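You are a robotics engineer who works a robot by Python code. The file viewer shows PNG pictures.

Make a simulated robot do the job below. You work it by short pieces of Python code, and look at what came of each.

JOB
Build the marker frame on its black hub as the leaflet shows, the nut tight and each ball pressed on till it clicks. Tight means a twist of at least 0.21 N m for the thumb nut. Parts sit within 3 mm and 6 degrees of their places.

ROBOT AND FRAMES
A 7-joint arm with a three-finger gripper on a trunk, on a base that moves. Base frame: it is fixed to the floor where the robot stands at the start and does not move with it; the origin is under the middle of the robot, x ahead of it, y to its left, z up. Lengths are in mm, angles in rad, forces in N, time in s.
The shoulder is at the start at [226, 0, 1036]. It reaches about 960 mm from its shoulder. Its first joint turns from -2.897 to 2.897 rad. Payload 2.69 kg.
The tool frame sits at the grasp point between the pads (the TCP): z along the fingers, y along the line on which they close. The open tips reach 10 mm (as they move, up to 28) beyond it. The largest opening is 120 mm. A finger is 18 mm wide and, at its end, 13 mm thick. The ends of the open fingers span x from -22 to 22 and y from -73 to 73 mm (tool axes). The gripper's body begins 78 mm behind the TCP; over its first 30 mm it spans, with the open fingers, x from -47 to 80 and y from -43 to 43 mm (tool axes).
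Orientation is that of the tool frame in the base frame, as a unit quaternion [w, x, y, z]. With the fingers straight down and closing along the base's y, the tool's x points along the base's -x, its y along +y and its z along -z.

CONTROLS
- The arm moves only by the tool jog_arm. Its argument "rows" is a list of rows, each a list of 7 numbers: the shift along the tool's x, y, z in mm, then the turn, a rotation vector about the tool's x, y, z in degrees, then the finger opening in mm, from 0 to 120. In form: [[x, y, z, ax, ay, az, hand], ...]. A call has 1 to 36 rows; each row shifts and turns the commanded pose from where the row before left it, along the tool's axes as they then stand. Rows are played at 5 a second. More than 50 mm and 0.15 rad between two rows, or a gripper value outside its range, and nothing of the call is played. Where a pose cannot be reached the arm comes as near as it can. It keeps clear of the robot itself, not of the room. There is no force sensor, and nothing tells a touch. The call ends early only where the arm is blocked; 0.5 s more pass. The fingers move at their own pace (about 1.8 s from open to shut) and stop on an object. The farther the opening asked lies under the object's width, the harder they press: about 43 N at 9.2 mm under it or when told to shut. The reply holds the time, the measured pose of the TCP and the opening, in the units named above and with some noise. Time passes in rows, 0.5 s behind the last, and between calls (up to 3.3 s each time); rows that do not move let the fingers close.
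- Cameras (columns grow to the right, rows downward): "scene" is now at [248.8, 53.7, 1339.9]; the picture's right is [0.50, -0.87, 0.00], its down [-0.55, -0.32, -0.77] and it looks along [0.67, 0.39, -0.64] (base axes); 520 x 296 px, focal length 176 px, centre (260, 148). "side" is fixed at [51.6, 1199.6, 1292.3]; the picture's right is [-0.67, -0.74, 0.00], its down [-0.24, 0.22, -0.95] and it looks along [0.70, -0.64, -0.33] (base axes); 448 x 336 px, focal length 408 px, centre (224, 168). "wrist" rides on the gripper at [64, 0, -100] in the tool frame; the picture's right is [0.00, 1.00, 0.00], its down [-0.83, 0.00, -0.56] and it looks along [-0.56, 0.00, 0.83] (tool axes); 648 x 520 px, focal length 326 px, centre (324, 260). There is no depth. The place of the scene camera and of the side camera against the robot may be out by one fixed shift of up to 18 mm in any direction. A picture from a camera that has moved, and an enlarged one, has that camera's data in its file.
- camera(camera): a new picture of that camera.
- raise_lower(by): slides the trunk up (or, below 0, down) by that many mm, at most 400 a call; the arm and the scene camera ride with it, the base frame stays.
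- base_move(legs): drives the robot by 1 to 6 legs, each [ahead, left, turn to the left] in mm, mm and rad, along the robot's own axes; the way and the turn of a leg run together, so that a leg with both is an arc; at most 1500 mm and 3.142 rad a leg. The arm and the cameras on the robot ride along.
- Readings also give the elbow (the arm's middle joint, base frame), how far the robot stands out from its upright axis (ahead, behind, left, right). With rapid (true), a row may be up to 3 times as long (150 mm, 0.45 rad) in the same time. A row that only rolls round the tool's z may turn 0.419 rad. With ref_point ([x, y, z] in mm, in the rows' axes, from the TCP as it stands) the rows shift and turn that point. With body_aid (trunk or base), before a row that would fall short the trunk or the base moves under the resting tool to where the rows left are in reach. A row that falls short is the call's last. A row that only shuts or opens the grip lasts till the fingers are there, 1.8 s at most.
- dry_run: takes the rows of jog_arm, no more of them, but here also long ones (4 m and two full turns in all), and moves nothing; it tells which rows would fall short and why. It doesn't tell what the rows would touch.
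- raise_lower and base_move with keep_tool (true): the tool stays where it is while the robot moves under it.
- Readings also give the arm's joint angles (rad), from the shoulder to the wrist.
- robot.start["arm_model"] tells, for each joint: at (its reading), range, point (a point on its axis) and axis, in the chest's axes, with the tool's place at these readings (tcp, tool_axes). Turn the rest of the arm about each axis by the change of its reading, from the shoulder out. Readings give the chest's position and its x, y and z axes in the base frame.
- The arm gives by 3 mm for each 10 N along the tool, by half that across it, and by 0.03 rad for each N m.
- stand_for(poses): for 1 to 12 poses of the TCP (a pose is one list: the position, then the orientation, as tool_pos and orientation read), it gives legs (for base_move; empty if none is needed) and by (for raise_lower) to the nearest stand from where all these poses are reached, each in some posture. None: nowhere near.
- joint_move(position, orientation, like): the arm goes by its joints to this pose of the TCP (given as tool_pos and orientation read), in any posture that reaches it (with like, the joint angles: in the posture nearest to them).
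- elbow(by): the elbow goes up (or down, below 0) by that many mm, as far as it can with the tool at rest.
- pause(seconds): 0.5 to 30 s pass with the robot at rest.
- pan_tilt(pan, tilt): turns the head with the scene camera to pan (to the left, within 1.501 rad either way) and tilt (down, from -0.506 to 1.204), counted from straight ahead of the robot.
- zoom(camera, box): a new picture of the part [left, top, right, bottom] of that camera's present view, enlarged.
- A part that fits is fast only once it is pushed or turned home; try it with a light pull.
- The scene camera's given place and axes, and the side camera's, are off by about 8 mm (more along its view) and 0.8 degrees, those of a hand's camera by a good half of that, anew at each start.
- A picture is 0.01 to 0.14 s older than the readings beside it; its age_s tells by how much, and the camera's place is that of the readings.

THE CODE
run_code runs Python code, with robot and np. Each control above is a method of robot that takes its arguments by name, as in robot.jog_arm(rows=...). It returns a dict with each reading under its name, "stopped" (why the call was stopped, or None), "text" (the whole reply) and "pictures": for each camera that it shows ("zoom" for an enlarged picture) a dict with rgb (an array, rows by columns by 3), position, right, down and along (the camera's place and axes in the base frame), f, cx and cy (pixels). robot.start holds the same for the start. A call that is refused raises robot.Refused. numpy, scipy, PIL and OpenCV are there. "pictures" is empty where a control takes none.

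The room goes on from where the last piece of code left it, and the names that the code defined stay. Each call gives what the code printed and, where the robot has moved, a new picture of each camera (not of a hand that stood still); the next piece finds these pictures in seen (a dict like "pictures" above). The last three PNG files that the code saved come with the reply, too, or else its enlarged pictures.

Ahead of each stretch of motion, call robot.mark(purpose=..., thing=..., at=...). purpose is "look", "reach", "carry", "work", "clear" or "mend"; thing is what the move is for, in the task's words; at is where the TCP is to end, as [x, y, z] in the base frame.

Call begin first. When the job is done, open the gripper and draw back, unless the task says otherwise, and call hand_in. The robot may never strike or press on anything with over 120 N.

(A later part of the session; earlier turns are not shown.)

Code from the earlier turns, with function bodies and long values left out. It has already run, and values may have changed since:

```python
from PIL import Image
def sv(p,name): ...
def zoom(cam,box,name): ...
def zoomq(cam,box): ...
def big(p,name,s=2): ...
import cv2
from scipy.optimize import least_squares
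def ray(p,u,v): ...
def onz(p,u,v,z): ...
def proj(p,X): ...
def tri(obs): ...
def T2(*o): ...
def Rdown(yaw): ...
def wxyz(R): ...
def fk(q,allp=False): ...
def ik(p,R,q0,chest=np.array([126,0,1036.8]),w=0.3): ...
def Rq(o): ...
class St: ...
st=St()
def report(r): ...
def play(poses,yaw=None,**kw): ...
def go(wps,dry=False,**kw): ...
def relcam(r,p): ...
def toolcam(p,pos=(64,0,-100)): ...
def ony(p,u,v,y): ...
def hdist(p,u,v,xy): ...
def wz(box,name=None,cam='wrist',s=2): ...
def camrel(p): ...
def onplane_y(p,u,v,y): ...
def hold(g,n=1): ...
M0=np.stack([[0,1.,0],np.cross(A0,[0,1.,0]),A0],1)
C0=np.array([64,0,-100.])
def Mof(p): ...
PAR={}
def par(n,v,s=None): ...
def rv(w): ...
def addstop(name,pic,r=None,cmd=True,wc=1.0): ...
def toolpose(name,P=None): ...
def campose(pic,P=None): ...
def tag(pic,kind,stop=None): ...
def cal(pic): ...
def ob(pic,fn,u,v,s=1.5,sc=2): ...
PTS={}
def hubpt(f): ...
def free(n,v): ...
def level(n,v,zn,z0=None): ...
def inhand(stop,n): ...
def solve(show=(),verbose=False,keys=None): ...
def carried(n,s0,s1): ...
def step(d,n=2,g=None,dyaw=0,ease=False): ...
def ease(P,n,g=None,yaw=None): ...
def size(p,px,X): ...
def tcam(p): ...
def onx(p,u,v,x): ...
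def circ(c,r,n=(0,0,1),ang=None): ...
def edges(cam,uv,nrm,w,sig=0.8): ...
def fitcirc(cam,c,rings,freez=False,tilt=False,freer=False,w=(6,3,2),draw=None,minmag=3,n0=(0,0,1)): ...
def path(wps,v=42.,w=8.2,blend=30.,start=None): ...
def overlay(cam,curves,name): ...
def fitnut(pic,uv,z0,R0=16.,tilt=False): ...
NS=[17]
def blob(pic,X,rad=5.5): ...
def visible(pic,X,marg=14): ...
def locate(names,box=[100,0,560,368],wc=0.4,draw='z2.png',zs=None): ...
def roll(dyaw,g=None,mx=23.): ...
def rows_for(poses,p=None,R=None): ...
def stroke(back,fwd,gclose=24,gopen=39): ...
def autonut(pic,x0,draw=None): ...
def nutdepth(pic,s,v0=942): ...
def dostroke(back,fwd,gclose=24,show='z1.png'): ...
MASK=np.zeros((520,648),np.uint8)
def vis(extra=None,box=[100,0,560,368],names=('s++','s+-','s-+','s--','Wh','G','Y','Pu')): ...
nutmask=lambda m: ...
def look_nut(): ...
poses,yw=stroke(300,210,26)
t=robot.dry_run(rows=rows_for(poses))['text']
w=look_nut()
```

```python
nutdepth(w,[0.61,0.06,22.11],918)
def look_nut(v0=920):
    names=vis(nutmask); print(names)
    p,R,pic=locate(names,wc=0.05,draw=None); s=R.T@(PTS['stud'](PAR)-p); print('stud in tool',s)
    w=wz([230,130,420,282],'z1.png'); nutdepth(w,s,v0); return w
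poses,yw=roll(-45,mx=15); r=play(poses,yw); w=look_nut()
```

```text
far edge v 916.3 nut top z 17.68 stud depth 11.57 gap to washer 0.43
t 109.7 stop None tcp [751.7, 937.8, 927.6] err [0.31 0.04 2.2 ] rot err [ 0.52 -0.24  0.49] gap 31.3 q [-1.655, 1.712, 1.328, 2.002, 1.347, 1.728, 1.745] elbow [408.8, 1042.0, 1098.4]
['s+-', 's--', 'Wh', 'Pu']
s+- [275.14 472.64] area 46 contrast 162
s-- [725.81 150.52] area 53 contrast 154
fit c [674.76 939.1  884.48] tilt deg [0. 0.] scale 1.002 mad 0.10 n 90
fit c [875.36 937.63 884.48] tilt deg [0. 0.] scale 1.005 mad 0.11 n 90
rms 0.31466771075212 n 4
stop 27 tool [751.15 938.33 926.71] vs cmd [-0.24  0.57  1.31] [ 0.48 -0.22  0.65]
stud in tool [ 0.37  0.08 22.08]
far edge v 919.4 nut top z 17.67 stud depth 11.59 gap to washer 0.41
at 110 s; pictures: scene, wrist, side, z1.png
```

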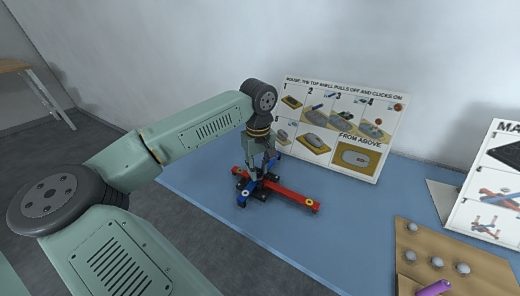

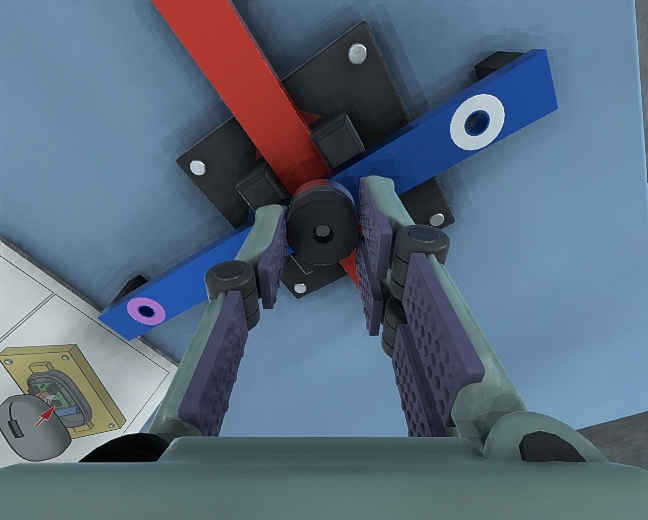

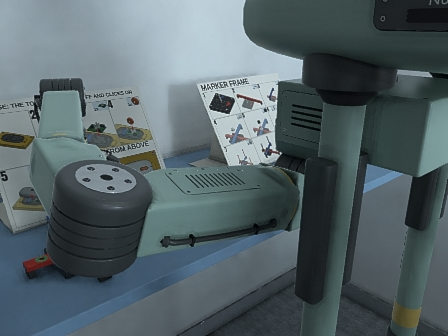

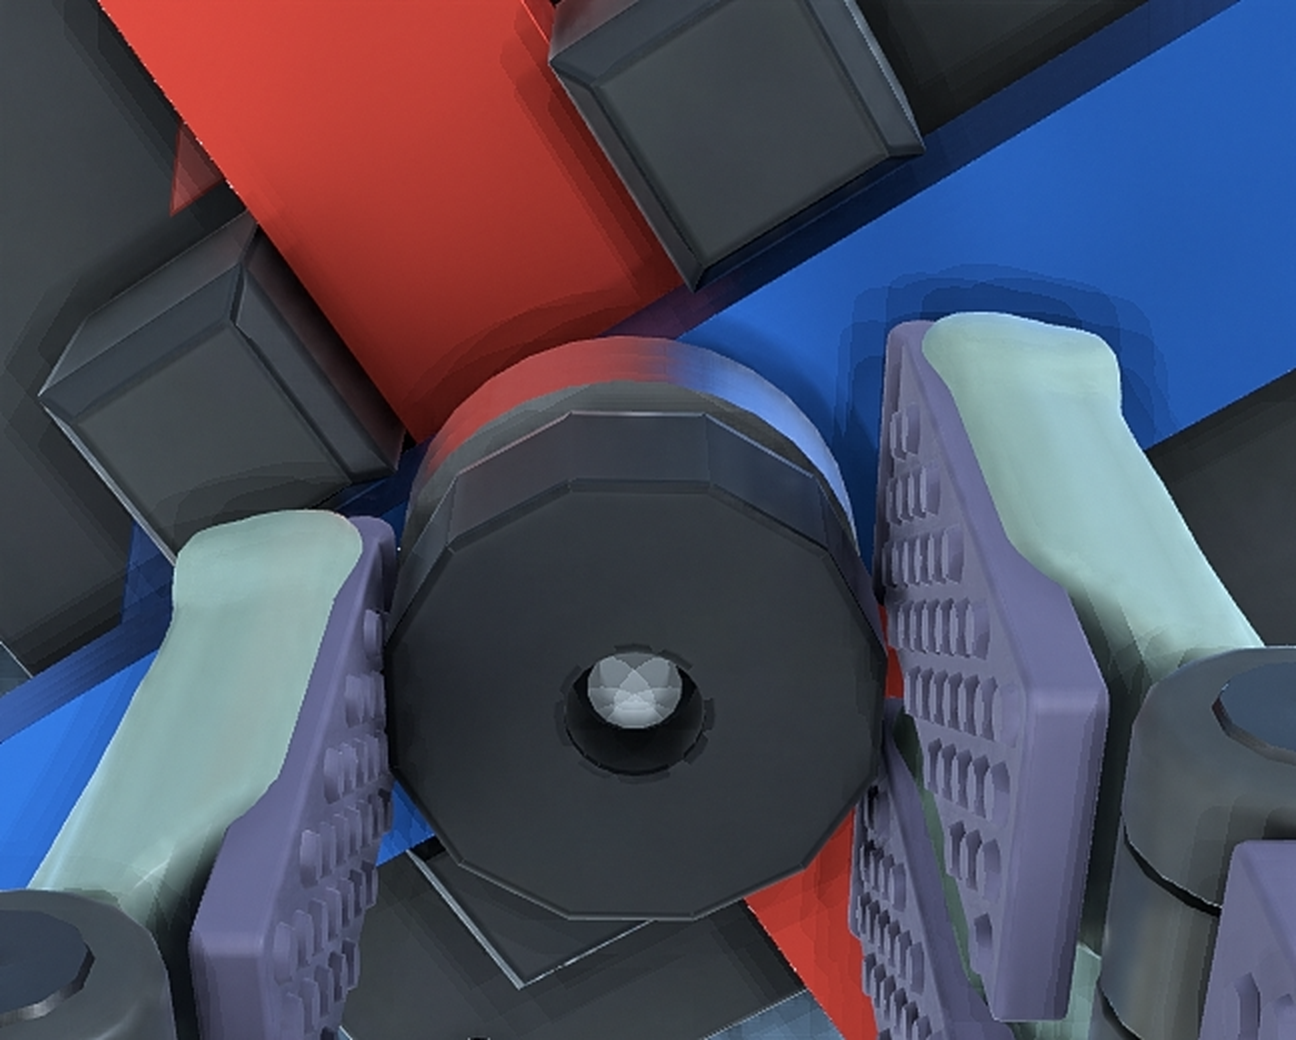

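```python
poses,yw=roll(-15,mx=8); r=play(poses+[poses[-1]],yw); w=look_nut()
```

```text
t 110.6 stop None tcp [751.1, 938.3, 926.8] err [-0.29  0.54  1.4 ] rot err [ 0.3  -0.13  0.09] gap 30.5 q [-1.662, 1.754, 1.346, 1.998, 1.314, 1.695, 2.023] elbow [408.7, 1038.5, 1108.6]
['s++', 's+-', 's-+', 's--', 'Wh']
s++ [641.72 820.52] area 38 contrast 157
s+- [288.7  566.09] area 43 contrast 171
s-+ [977.89 538.86] area 43 contrast 122
s-- [612.26 143.01] area 52 contrast 161
fit c [675.18 940.28 884.48] tilt deg [0. 0.] scale 0.999 mad 0.11 n 90
rms 0.3436000007503979 n 5
stop 28 tool [751.09 937.73 926.64] vs cmd [-0.3  -0.03  1.24] [ 0.28 -0.14  0.27]
stud in tool [-0.13  0.43 22.02]
far edge v 921.8 nut top z 18.12 stud depth 12.10 gap to washer -0.10
at 111 s; pictures: scene, wrist, side, z1.png
```

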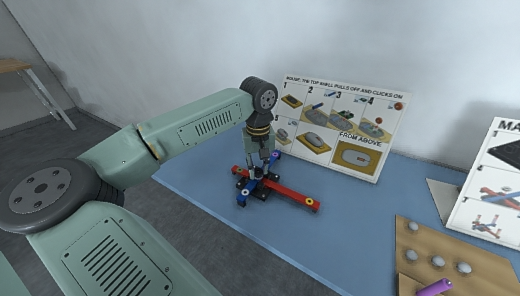

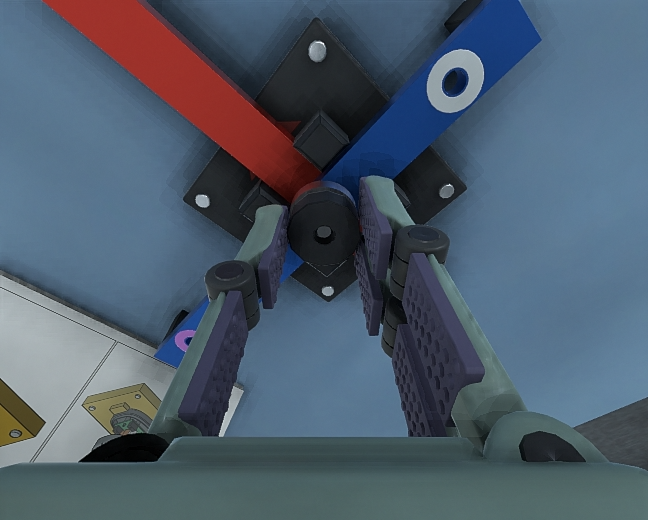

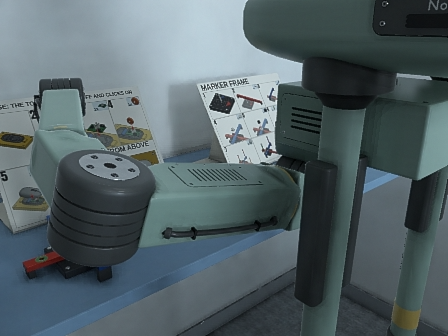

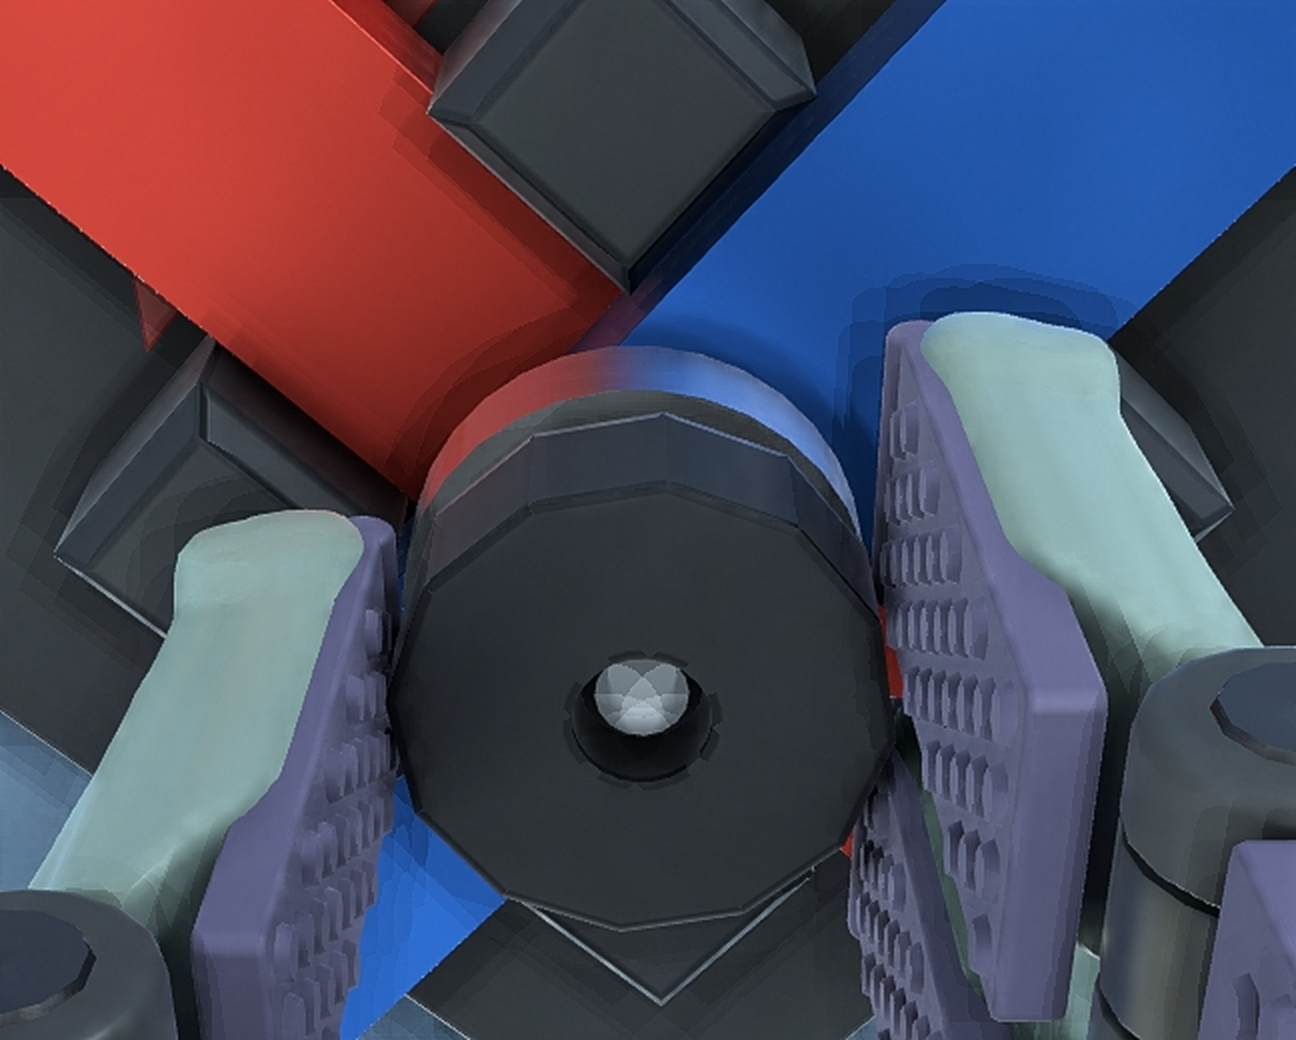

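```python
uv0=[(666,481),(529,503),(797,525),(623,930),(743,911),(505,893),(417,811),(841,843)]
fitnut(w,uv0,18.3)
poses,yw=roll(-15,g=22,mx=8); r=play(hold(22)+poses,yw); w2=look_nut()
```

```text
nut [-0.61  0.55 19.37  4.97] [] rms 0.6215404871119289 R at z0 15.869989224243291
t 112.0 stop None tcp [751.3, 938.4, 926.8] err [-0.09  0.64  1.4 ] rot err [-0.03  0.11  0.88] gap 30.5 q [-1.655, 1.731, 1.332, 1.991, 1.325, 1.723, 2.267] elbow [411.0, 1040.3, 1100.1]
['s+-', 's-+', 's--', 'Wh']
s+- [318.72 640.41] area 42 contrast 167
s-+ [981.69 454.71] area 46 contrast 122
s-- [507.72 164.53] area 51 contrast 187
fit c [675.4  939.73 884.48] tilt deg [0. 0.] scale 0.999 mad 0.09 n 90
rms 0.33034723519847947 n 4
stop 29 tool [751.24 937.88 926.76] vs cmd [-0.15  0.12  1.36] [-0.01  0.12  1.07]
stud in tool [ 0.03  0.44 22.13]
far edge v 929.9 nut top z 16.94 stud depth 10.81 gap to washer 1.19
at 112 s; pictures: scene, wrist, side, z1.png
```

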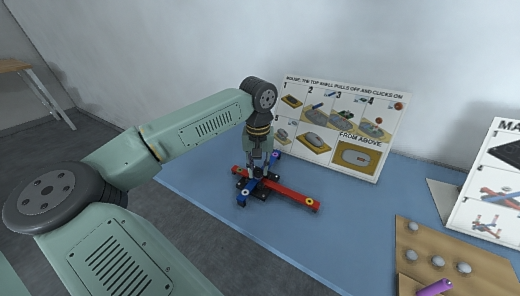

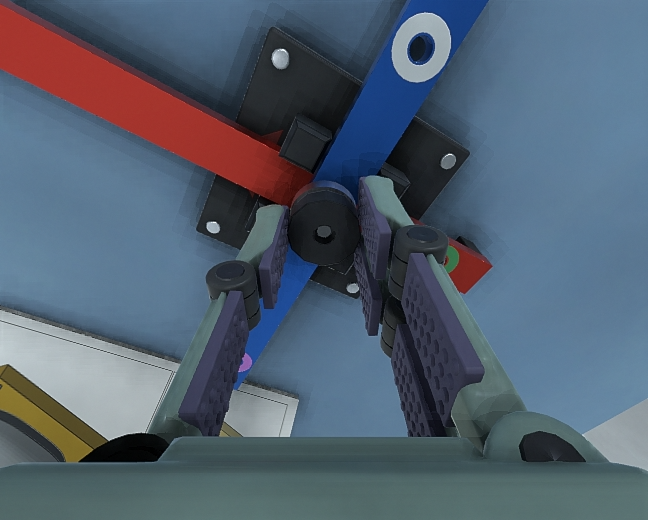

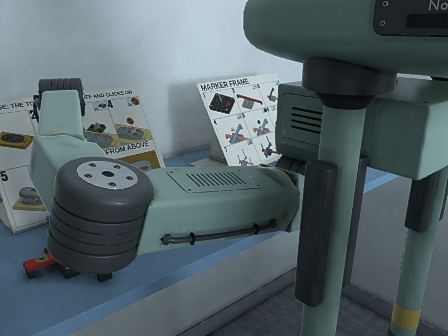

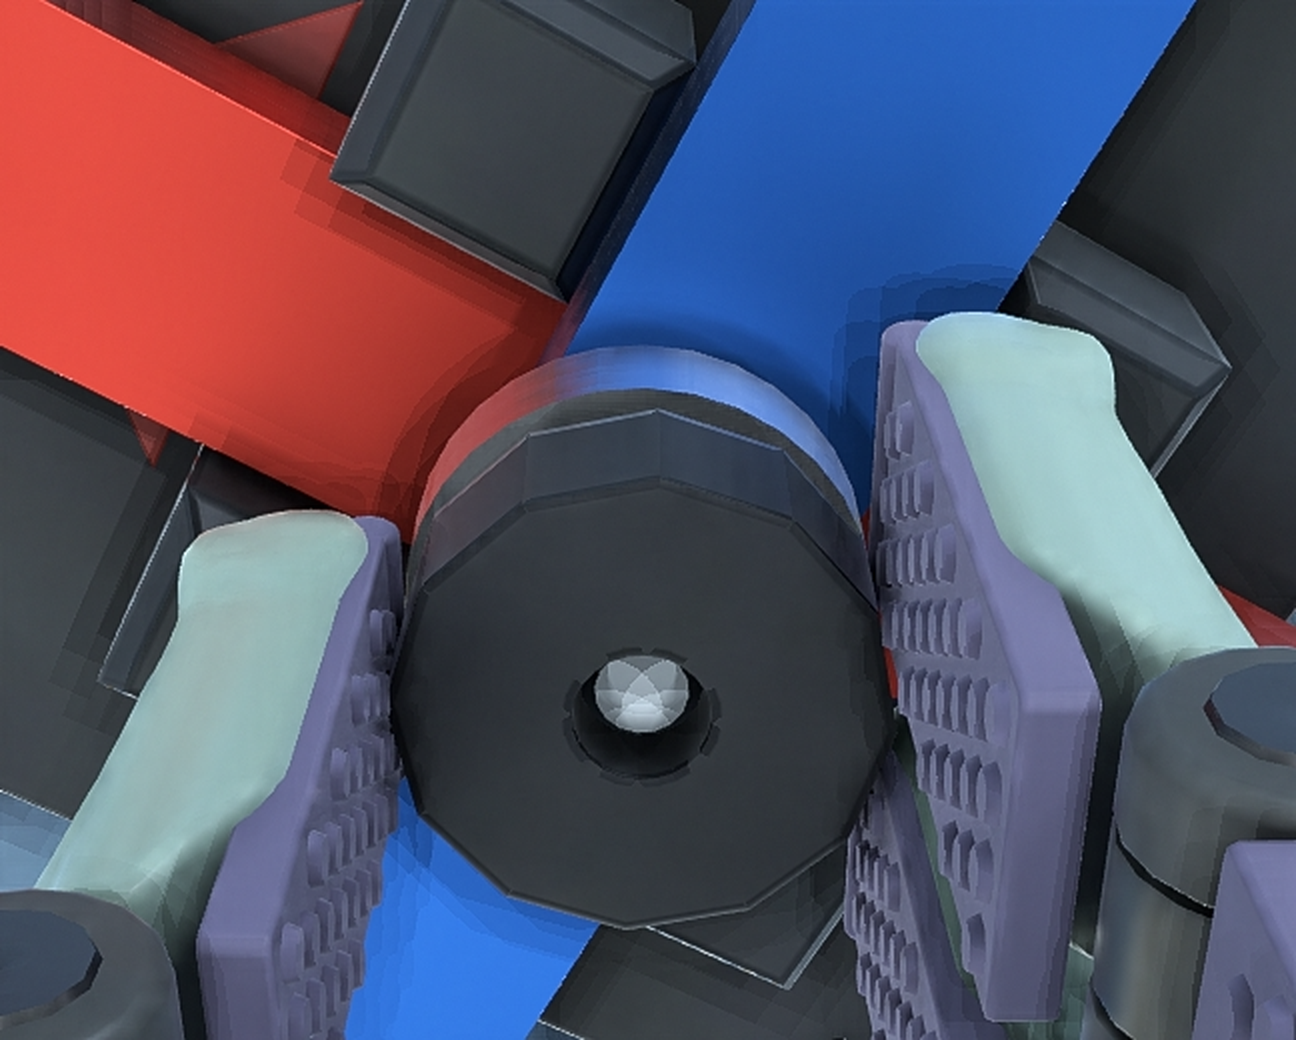

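```python
robot.mark(purpose='clear',thing='thumb nut',at=[751,938,975])
r=play(hold(40))
p,R,pic=locate(['s+-','s-+','s--','Wh'],wc=0.05,draw=None)
YW=50
wp=[([751.4,937.8,975],27,40),([690,640,1010],44,34),([653.7,502.4,1005],YW,32),([653.7,502.4,940],YW,32,25),([653.7,502.4,918],YW,32,8)]
Q=go(wp,dry=True); print(np.array([q[0] for q in Q])[8:])
```

```text
t 113.1 stop None tcp [751.5, 937.5, 927.2] err [ 0.11 -0.26  1.8 ] rot err [-0.05  0.22 -0.18] gap 39.3 q [-1.655, 1.728, 1.33, 1.995, 1.325, 1.724, 2.285] elbow [409.1, 1035.6, 1098.2]
s+- [323.01 650.16] area 41 contrast 173
s-+ [980.01 453.4 ] area 46 contrast 120
s-- [501.03 175.48] area 51 contrast 186
fit c [676.44 938.96 884.48] tilt deg [0. 0.] scale 0.995 mad 0.10 n 90
rms 0.19926959219040477 n 4
stop 30 tool [750.44 937.37 926.69] vs cmd [-0.95 -0.39  1.29] [-0.03  0.17 -0.04]
19 every row is in reach
[[ 691.81  650.41 1007.89]
 [ 682.18  610.55 1008.8 ]
 [ 671.74  570.8  1007.49]
 [ 661.5   531.98 1005.5 ]
 [ 655.14  507.85  995.  ]
 [ 653.7   502.4   973.68]
 [ 653.7   502.4   950.93]
 [ 653.7   502.4   935.77]
 [ 653.7   502.4   927.27]
 [ 653.7   502.4   920.8 ]
 [ 653.7   502.4   918.  ]]
at 113 s; pictures: scene, wrist, side, 203_zoom.png
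```

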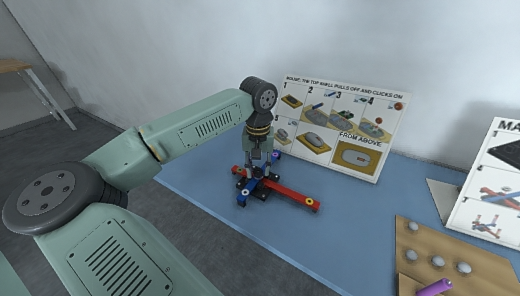

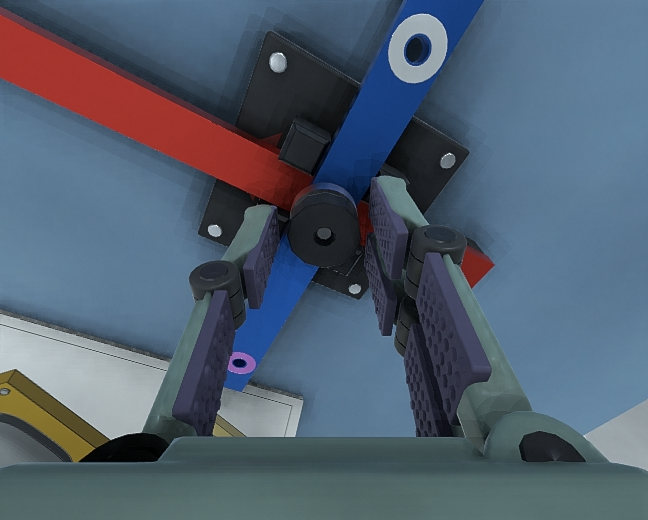

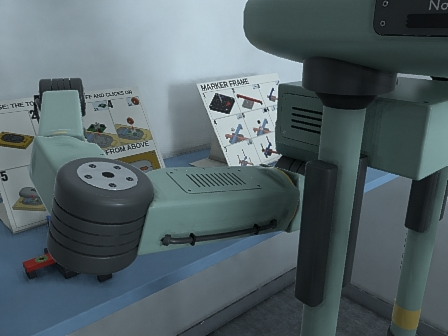

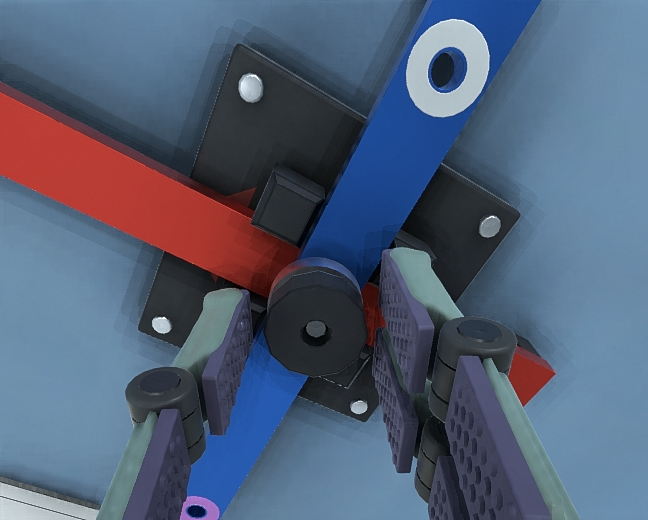

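```python
robot.mark(purpose='reach',thing='purple post',at=[653.7,502.4,911.6])
r=go(wp)
Wp1=wz([200,160,450,360],'z1.png'); camrel(Wp1); Dn=wz([45,205,120,261],'z2.png','side')
```

```text
t 117.3 stop None tcp [652.5, 503.1, 920.3] err [-1.2  0.7  2.3] rot err [ 0.   0.  -0.2] gap 33.2 q [-0.658, 1.871, 1.29, 2.386, 1.162, 1.536, 0.499] elbow [694.5, 864.9, 1152.3]
cam vs cmd [  64.09    1.7  -102.4 ] [0.0019, 1.0, -0.0007] [-0.5538, 0.0017, 0.8326]
at 117 s; pictures: scene, wrist, side, z1.png, z2.png
```

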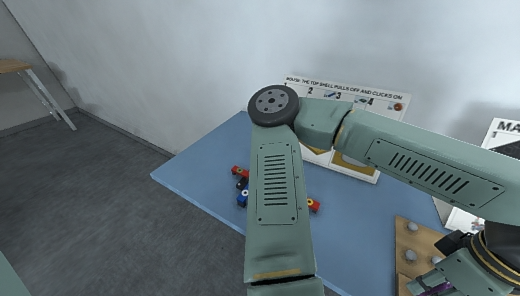

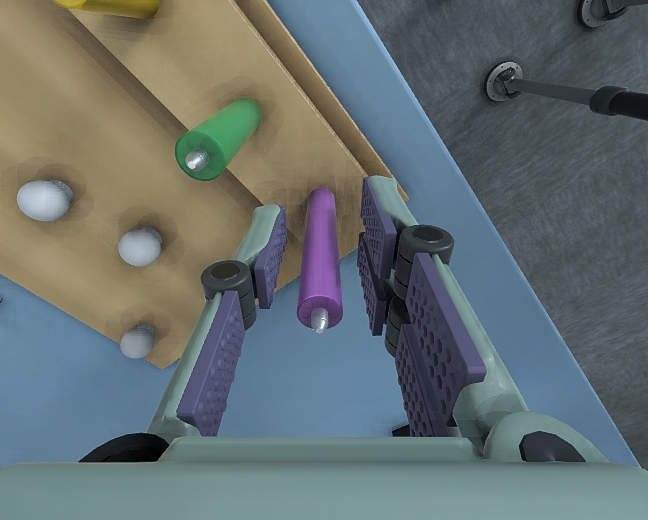

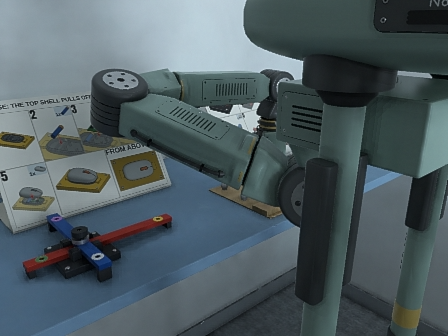

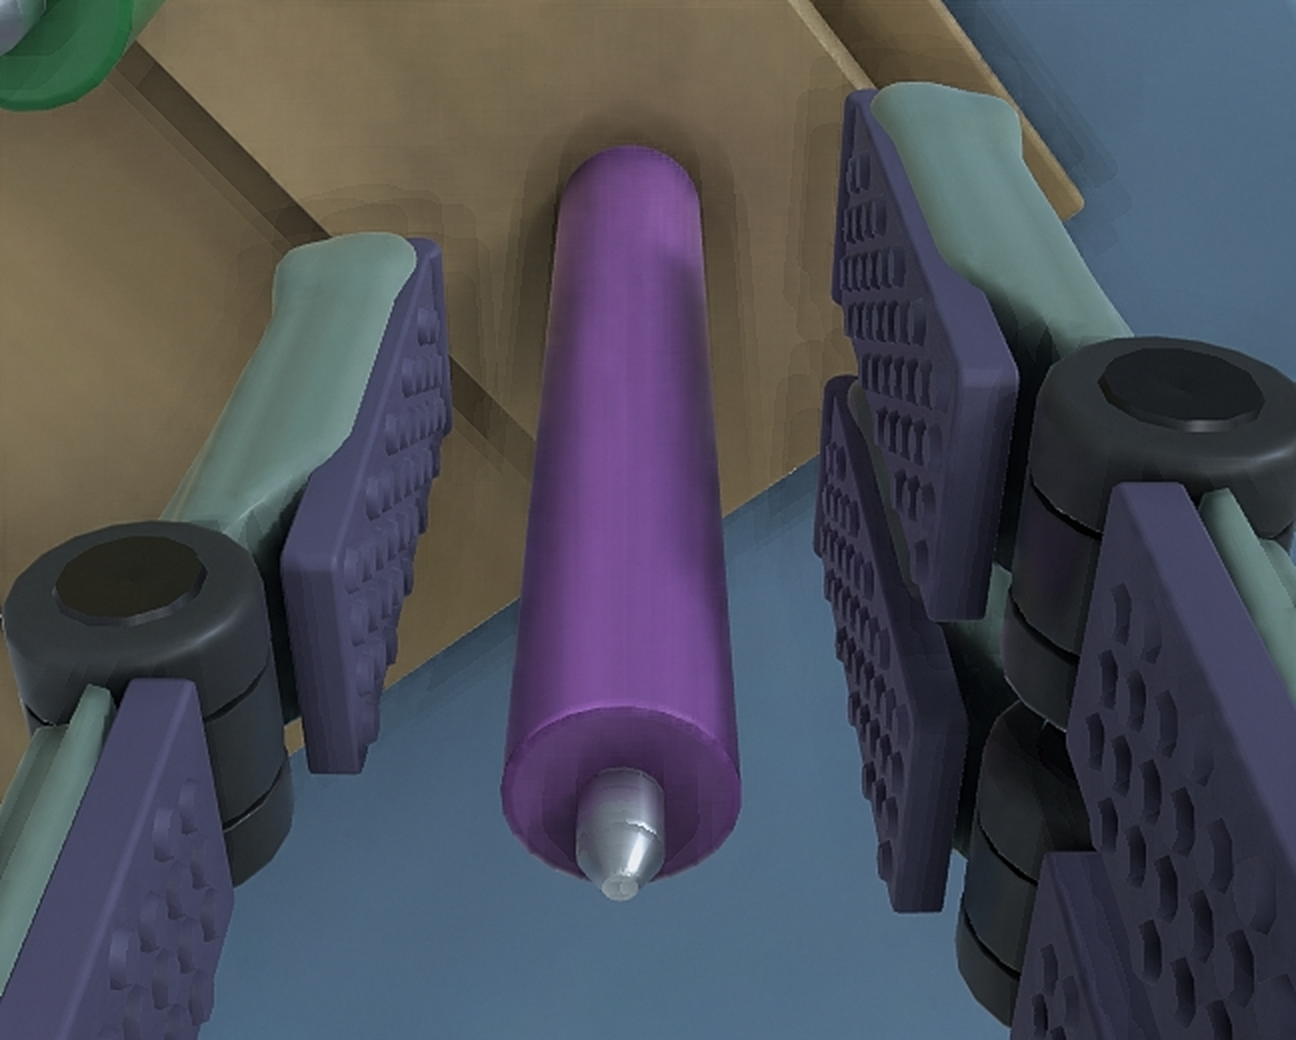

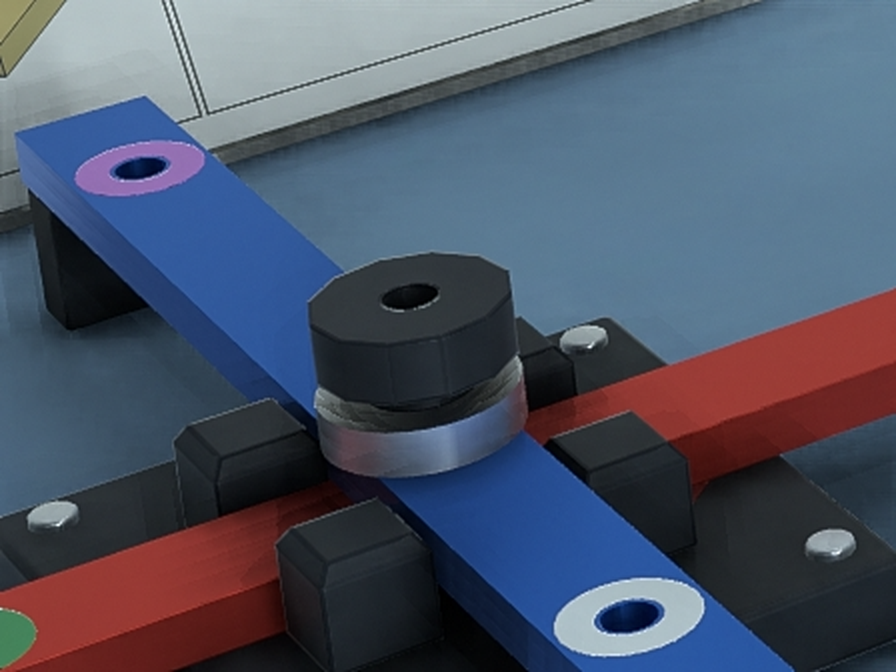

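```python
def fitpost(pic,top,L,tilt=(0,0),fixz=None,draw=None,w=(8,4,2),sides=(0.05,0.9),usebottom=True,r=7.0):
    cam=tcam(pic); x=np.r_[top,tilt]; C=cam['position']
    def model(x,da=0.):
        n=np.array([x[3],x[4],1.]);n/=np.linalg.norm(n); P=[circ(x[:3]+0.3*n,r,n,np.r_[50:150:5,215:315:5]+da),circ(x[:3]+0.15*n,r-0.15,n,np.r_[-45:46:5]+da)[:0]]
        if usebottom: P.append(circ(x[:3]+(L-0.3)*n,r,n,np.r_[-60:61:4]+da))
        a=np.cross([0,1,0],n);a/=np.linalg.norm(a);b=np.cross(n,a); v=C-x[:3]; va,vb=v@a,v@b; ph=np.arctan2(vb,va); th=np.arccos(r/np.hypot(va,vb))
        if sides:
          for sg in (1,-1):
            t=np.linspace(sides[0],sides[1],25)*L+da*0.2; P.append(x[:3]+r*(np.cos(ph+sg*th)*a+np.sin(ph+sg*th)*b)+t[:,None]*n)
        return proj(cam,np.vstack(P))
    for ww in w:
        uv=model(x); t=model(x,.5)-uv; t/=np.linalg.norm(t,axis=1)[:,None]; nr=np.stack([t[:,1],-t[:,0]],1); e,m=edges(cam,uv,nr,ww); ok=m>3
        def f(y):
            res=((model(y)-e)*nr).sum(1)[ok]
            return res if fixz is None else np.r_[res,np.full(60,(y[2]-fixz[0])/fixz[1]*0.05)]
        s=least_squares(f,x,loss='cauchy',f_scale=.5); x=s.x
    n=np.array([x[3],x[4],1.]);n/=np.linalg.norm(n)
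    print('post top',x[:3],'bottom',x[:3]+L*n,'tilt',np.degrees(x[3:]),'mad %.2f'%np.median(np.abs(s.fun[:ok.sum()])),ok.sum())
    if draw:
        im=cv2.resize(np.ascontiguousarray(cam['rgb']).astype(np.uint8),None,fx=2,fy=2,interpolation=cv2.INTER_CUBIC)
        for q in model(x): cv2.circle(im,(int(q[0]*2),int(q[1]*2)),1,(255,255,0),-1)
        Image.fromarray(im).save(draw)
    return x,n
addstop('31',Wp1,r,wc=0.4); NS[0]=31; tag(Wp1,'wrist','31'); S31=tag(dict(seen['wrist']),'wrist','31')
t=tcam(Wp1); print(onz(t,621/2,795/2,-29.5))
xp,n=fitpost(Wp1,onz(t,621/2,792/2,-29.5),85,draw='z1.png')
Wp2=tag(wz([0,90,280,380],'z2.png'),'wrist','31')
```

```text
[ -0.12  -0.81 -29.5 ]
post top [ -0.24  -0.78 -29.87] bottom [-0.11 -0.81 55.13] tilt [ 0.09 -0.02] mad 0.21 121
at 117 s; pictures: z1.png, z2.png
```

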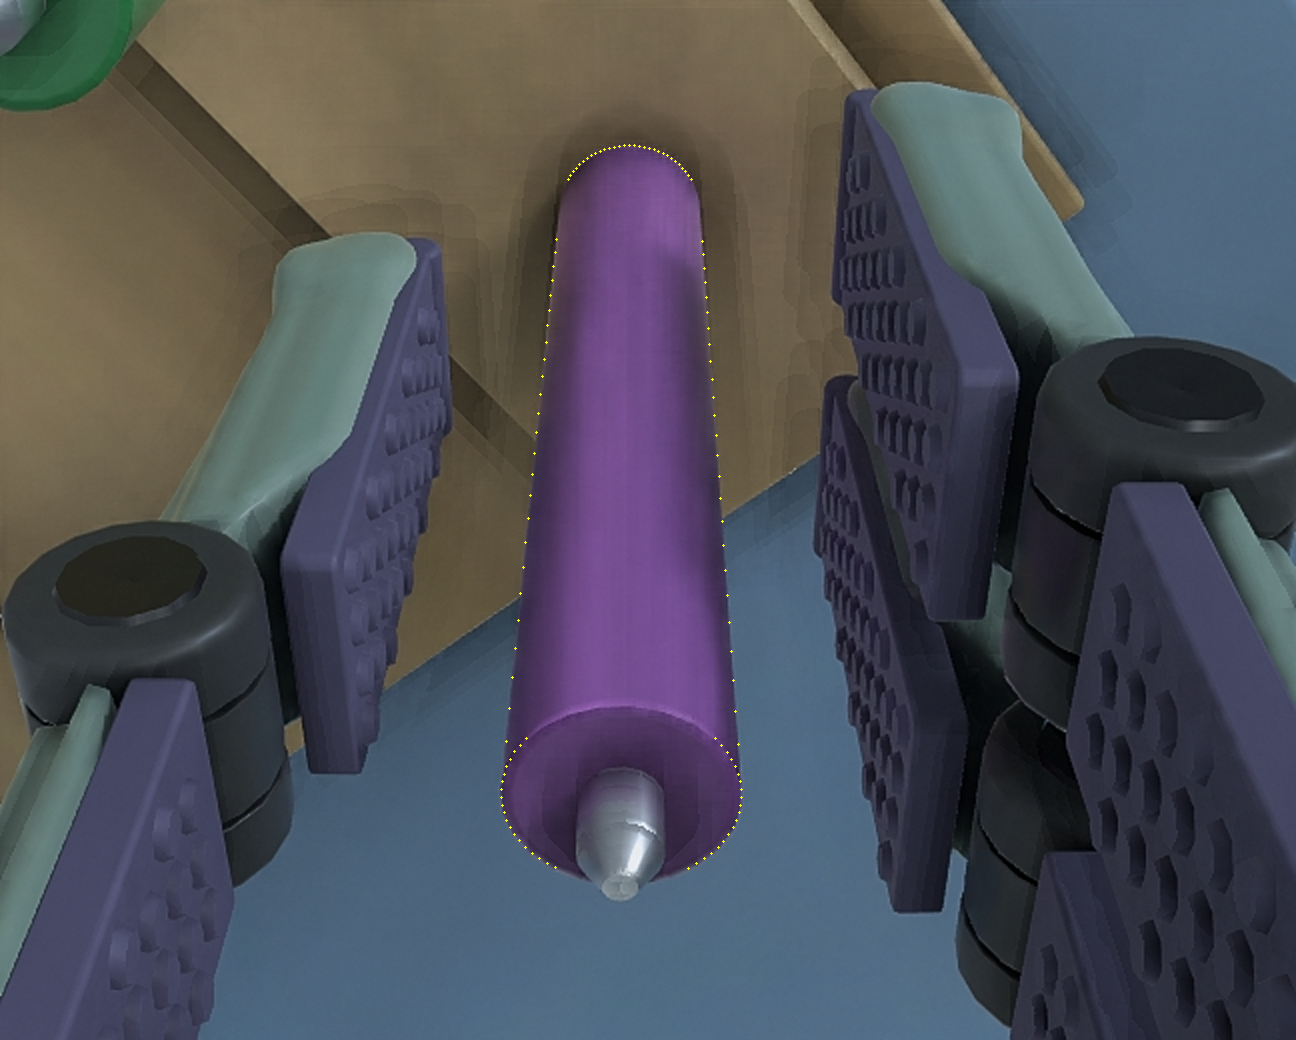

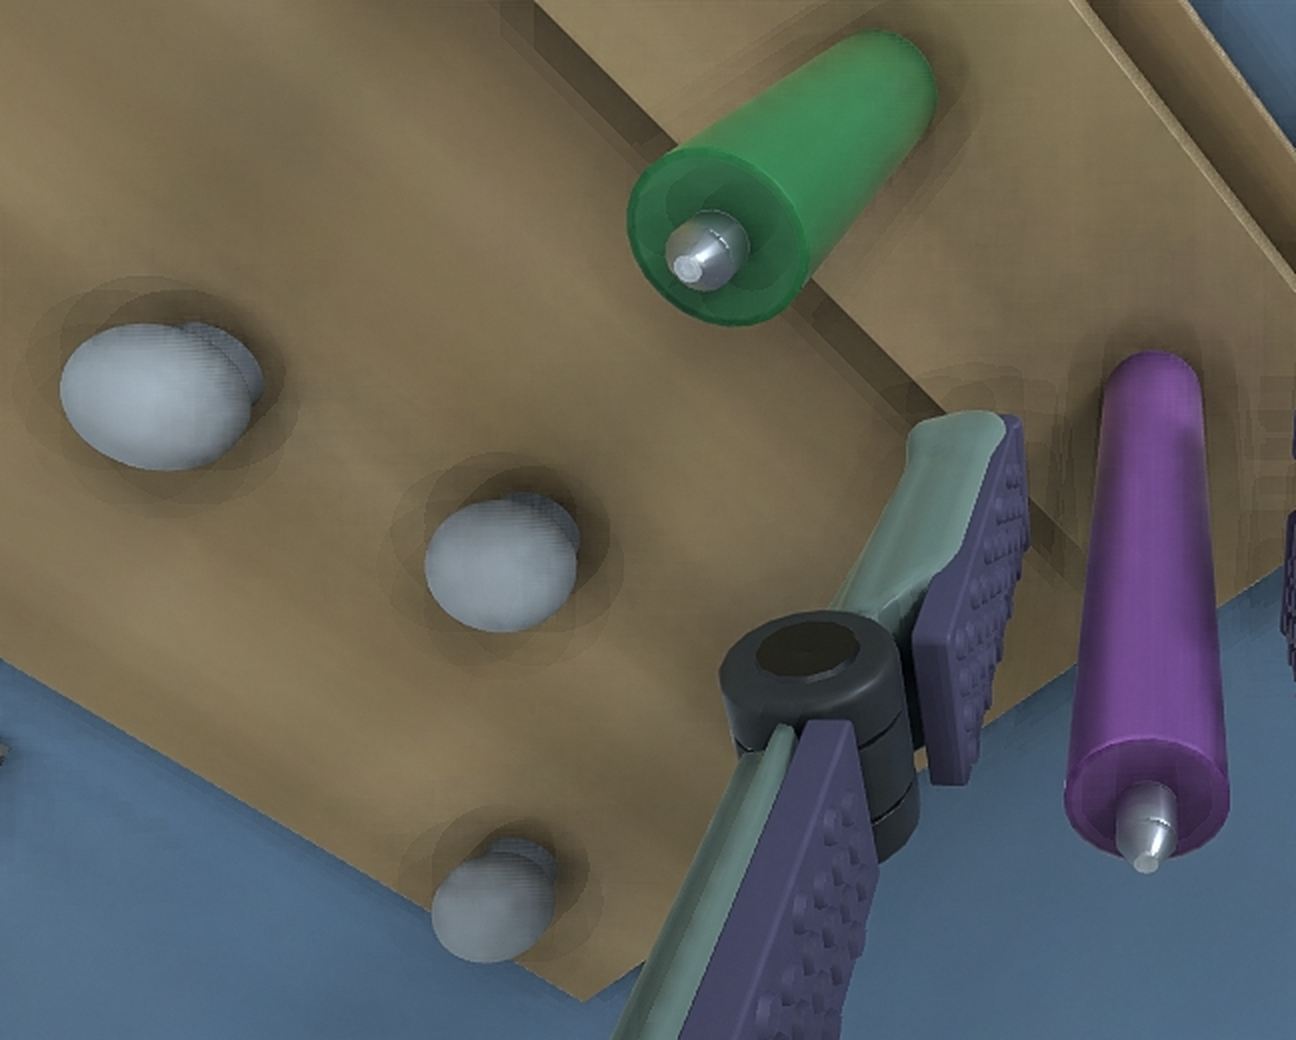

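```python
ob(Wp1,'Pt',*(2*proj(tcam(Wp1),xp[:3])),1.5); ob(Wp2,'Gt',718,238,2); ob(Wp2,'B3',157,396,3); ob(Wp2,'B2',501,565,3); ob(Wp2,'B1',494,906,3); ob(Wp2,'tr1',584,1001,3)
def grab(off,dz,gc=0,n=3,gmid=None):
    P=st.p+st.R.apply([off[0],off[1],0])+[0,0,-dz]
    poses,_=ease(P,n,g=gmid); return play(poses+[(P,st.R,gc),(P,st.R,gc)])
r=grab((-0.2,-1.2),8,2,gmid=22)
Wp3=wz([200,160,450,360],'z1.png')
xp,n=fitpost(Wp3,[-0.1,0.5,-37.9],85,draw='z1.png',sides=(0.05,0.3))
```

```text
t 119.3 stop None tcp [656.1, 502.8, 910.8] err [1.35 1.02 0.8 ] rot err [ 0.   0.  -0.2] gap 12.9 q [-0.653, 1.864, 1.316, 2.393, 1.187, 1.524, 0.494] elbow [697.3, 861.5, 1150.2]
post top [  0.08   0.56 -39.06] bottom [ 0.04  0.75 45.94] tilt [-0.02  0.13] mad 0.23 121
at 119 s; pictures: scene, wrist, side, z1.png
```

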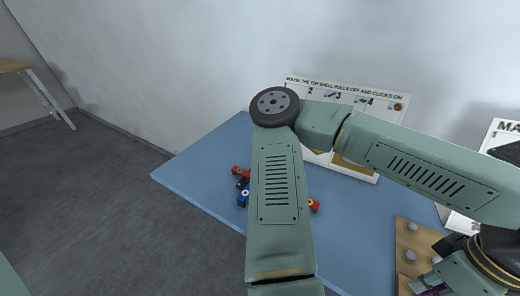

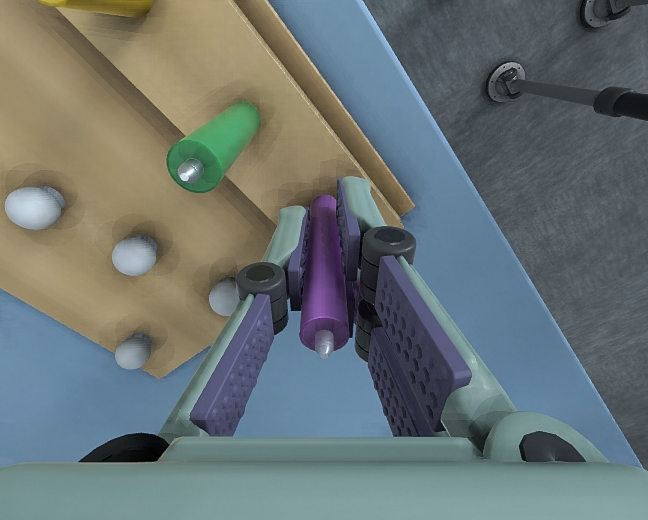

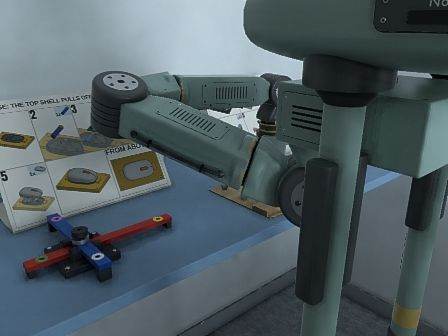

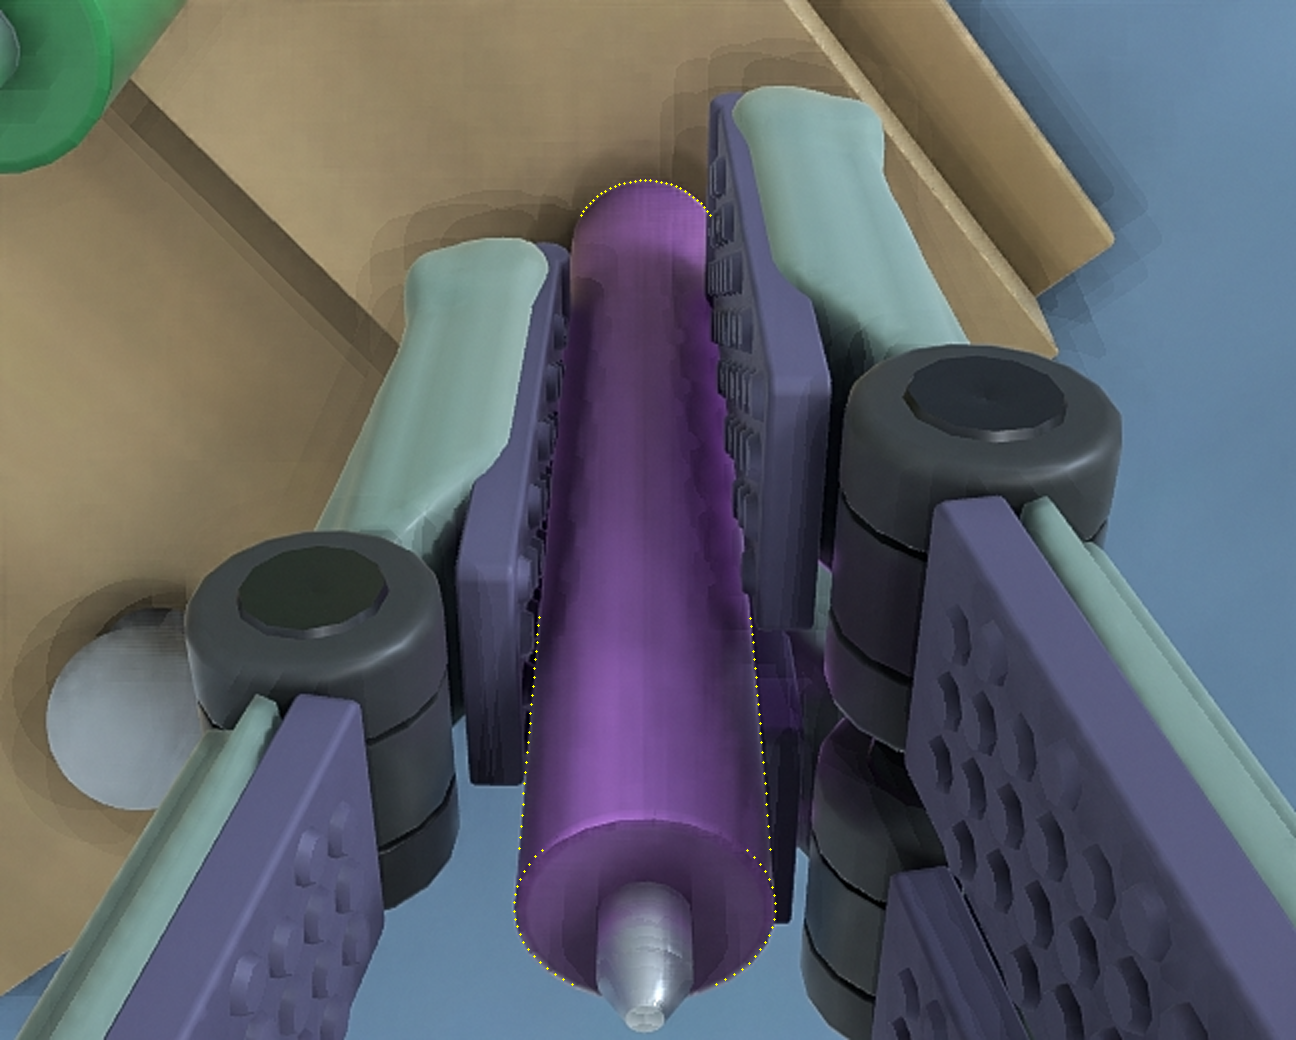

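```python
def target(hole,tipxy,yaw,z):
    o=Rdown(yaw).apply([tipxy[0],tipxy[1],0]); X=PTS[hole](PAR); return np.array([X[0]-o[0],X[1]-o[1],z])
T=target('Pu',(0.04,0.75),YW,950); p0=st.p.copy()
wp=[(p0+[0,0,18],YW,2,10),(p0+[0,0,45],YW,2,25),([700,590,990],YW,2),([T[0],T[1],990],YW,2),([T[0],T[1],965],YW,2,20),(T,YW,2,6)]
Q=go(wp,dry=True)
robot.mark(purpose='carry',thing='purple post',at=list(map(float,T)))
r=go(wp)
Wp4=wz([200,140,450,365],'z1.png')
xp,n=fitpost(Wp4,xp[:3],85,sides=(0.05,0.3))
Dp=wz([35,175,110,231],'z2.png','side'); Cp=wz([250,110,310,175],'z3.png','scene')
```

```text
20 every row is in reach
t 123.5 stop None tcp [876.2, 937.4, 952.2] err [-0.15 -0.06  2.2 ] rot err [ 0.   0.  -0.2] gap 12.9 q [-1.307, 1.775, 1.386, 1.569, 1.363, 1.752, 1.96] elbow [530.3, 1015.5, 1116.0]
post top [  0.27   0.72 -39.19] bottom [ 0.14  0.64 45.81] tilt [-0.09 -0.05] mad 0.21 121
at 124 s; pictures: scene, wrist, side, z1.png, z2.png, z3.png
```

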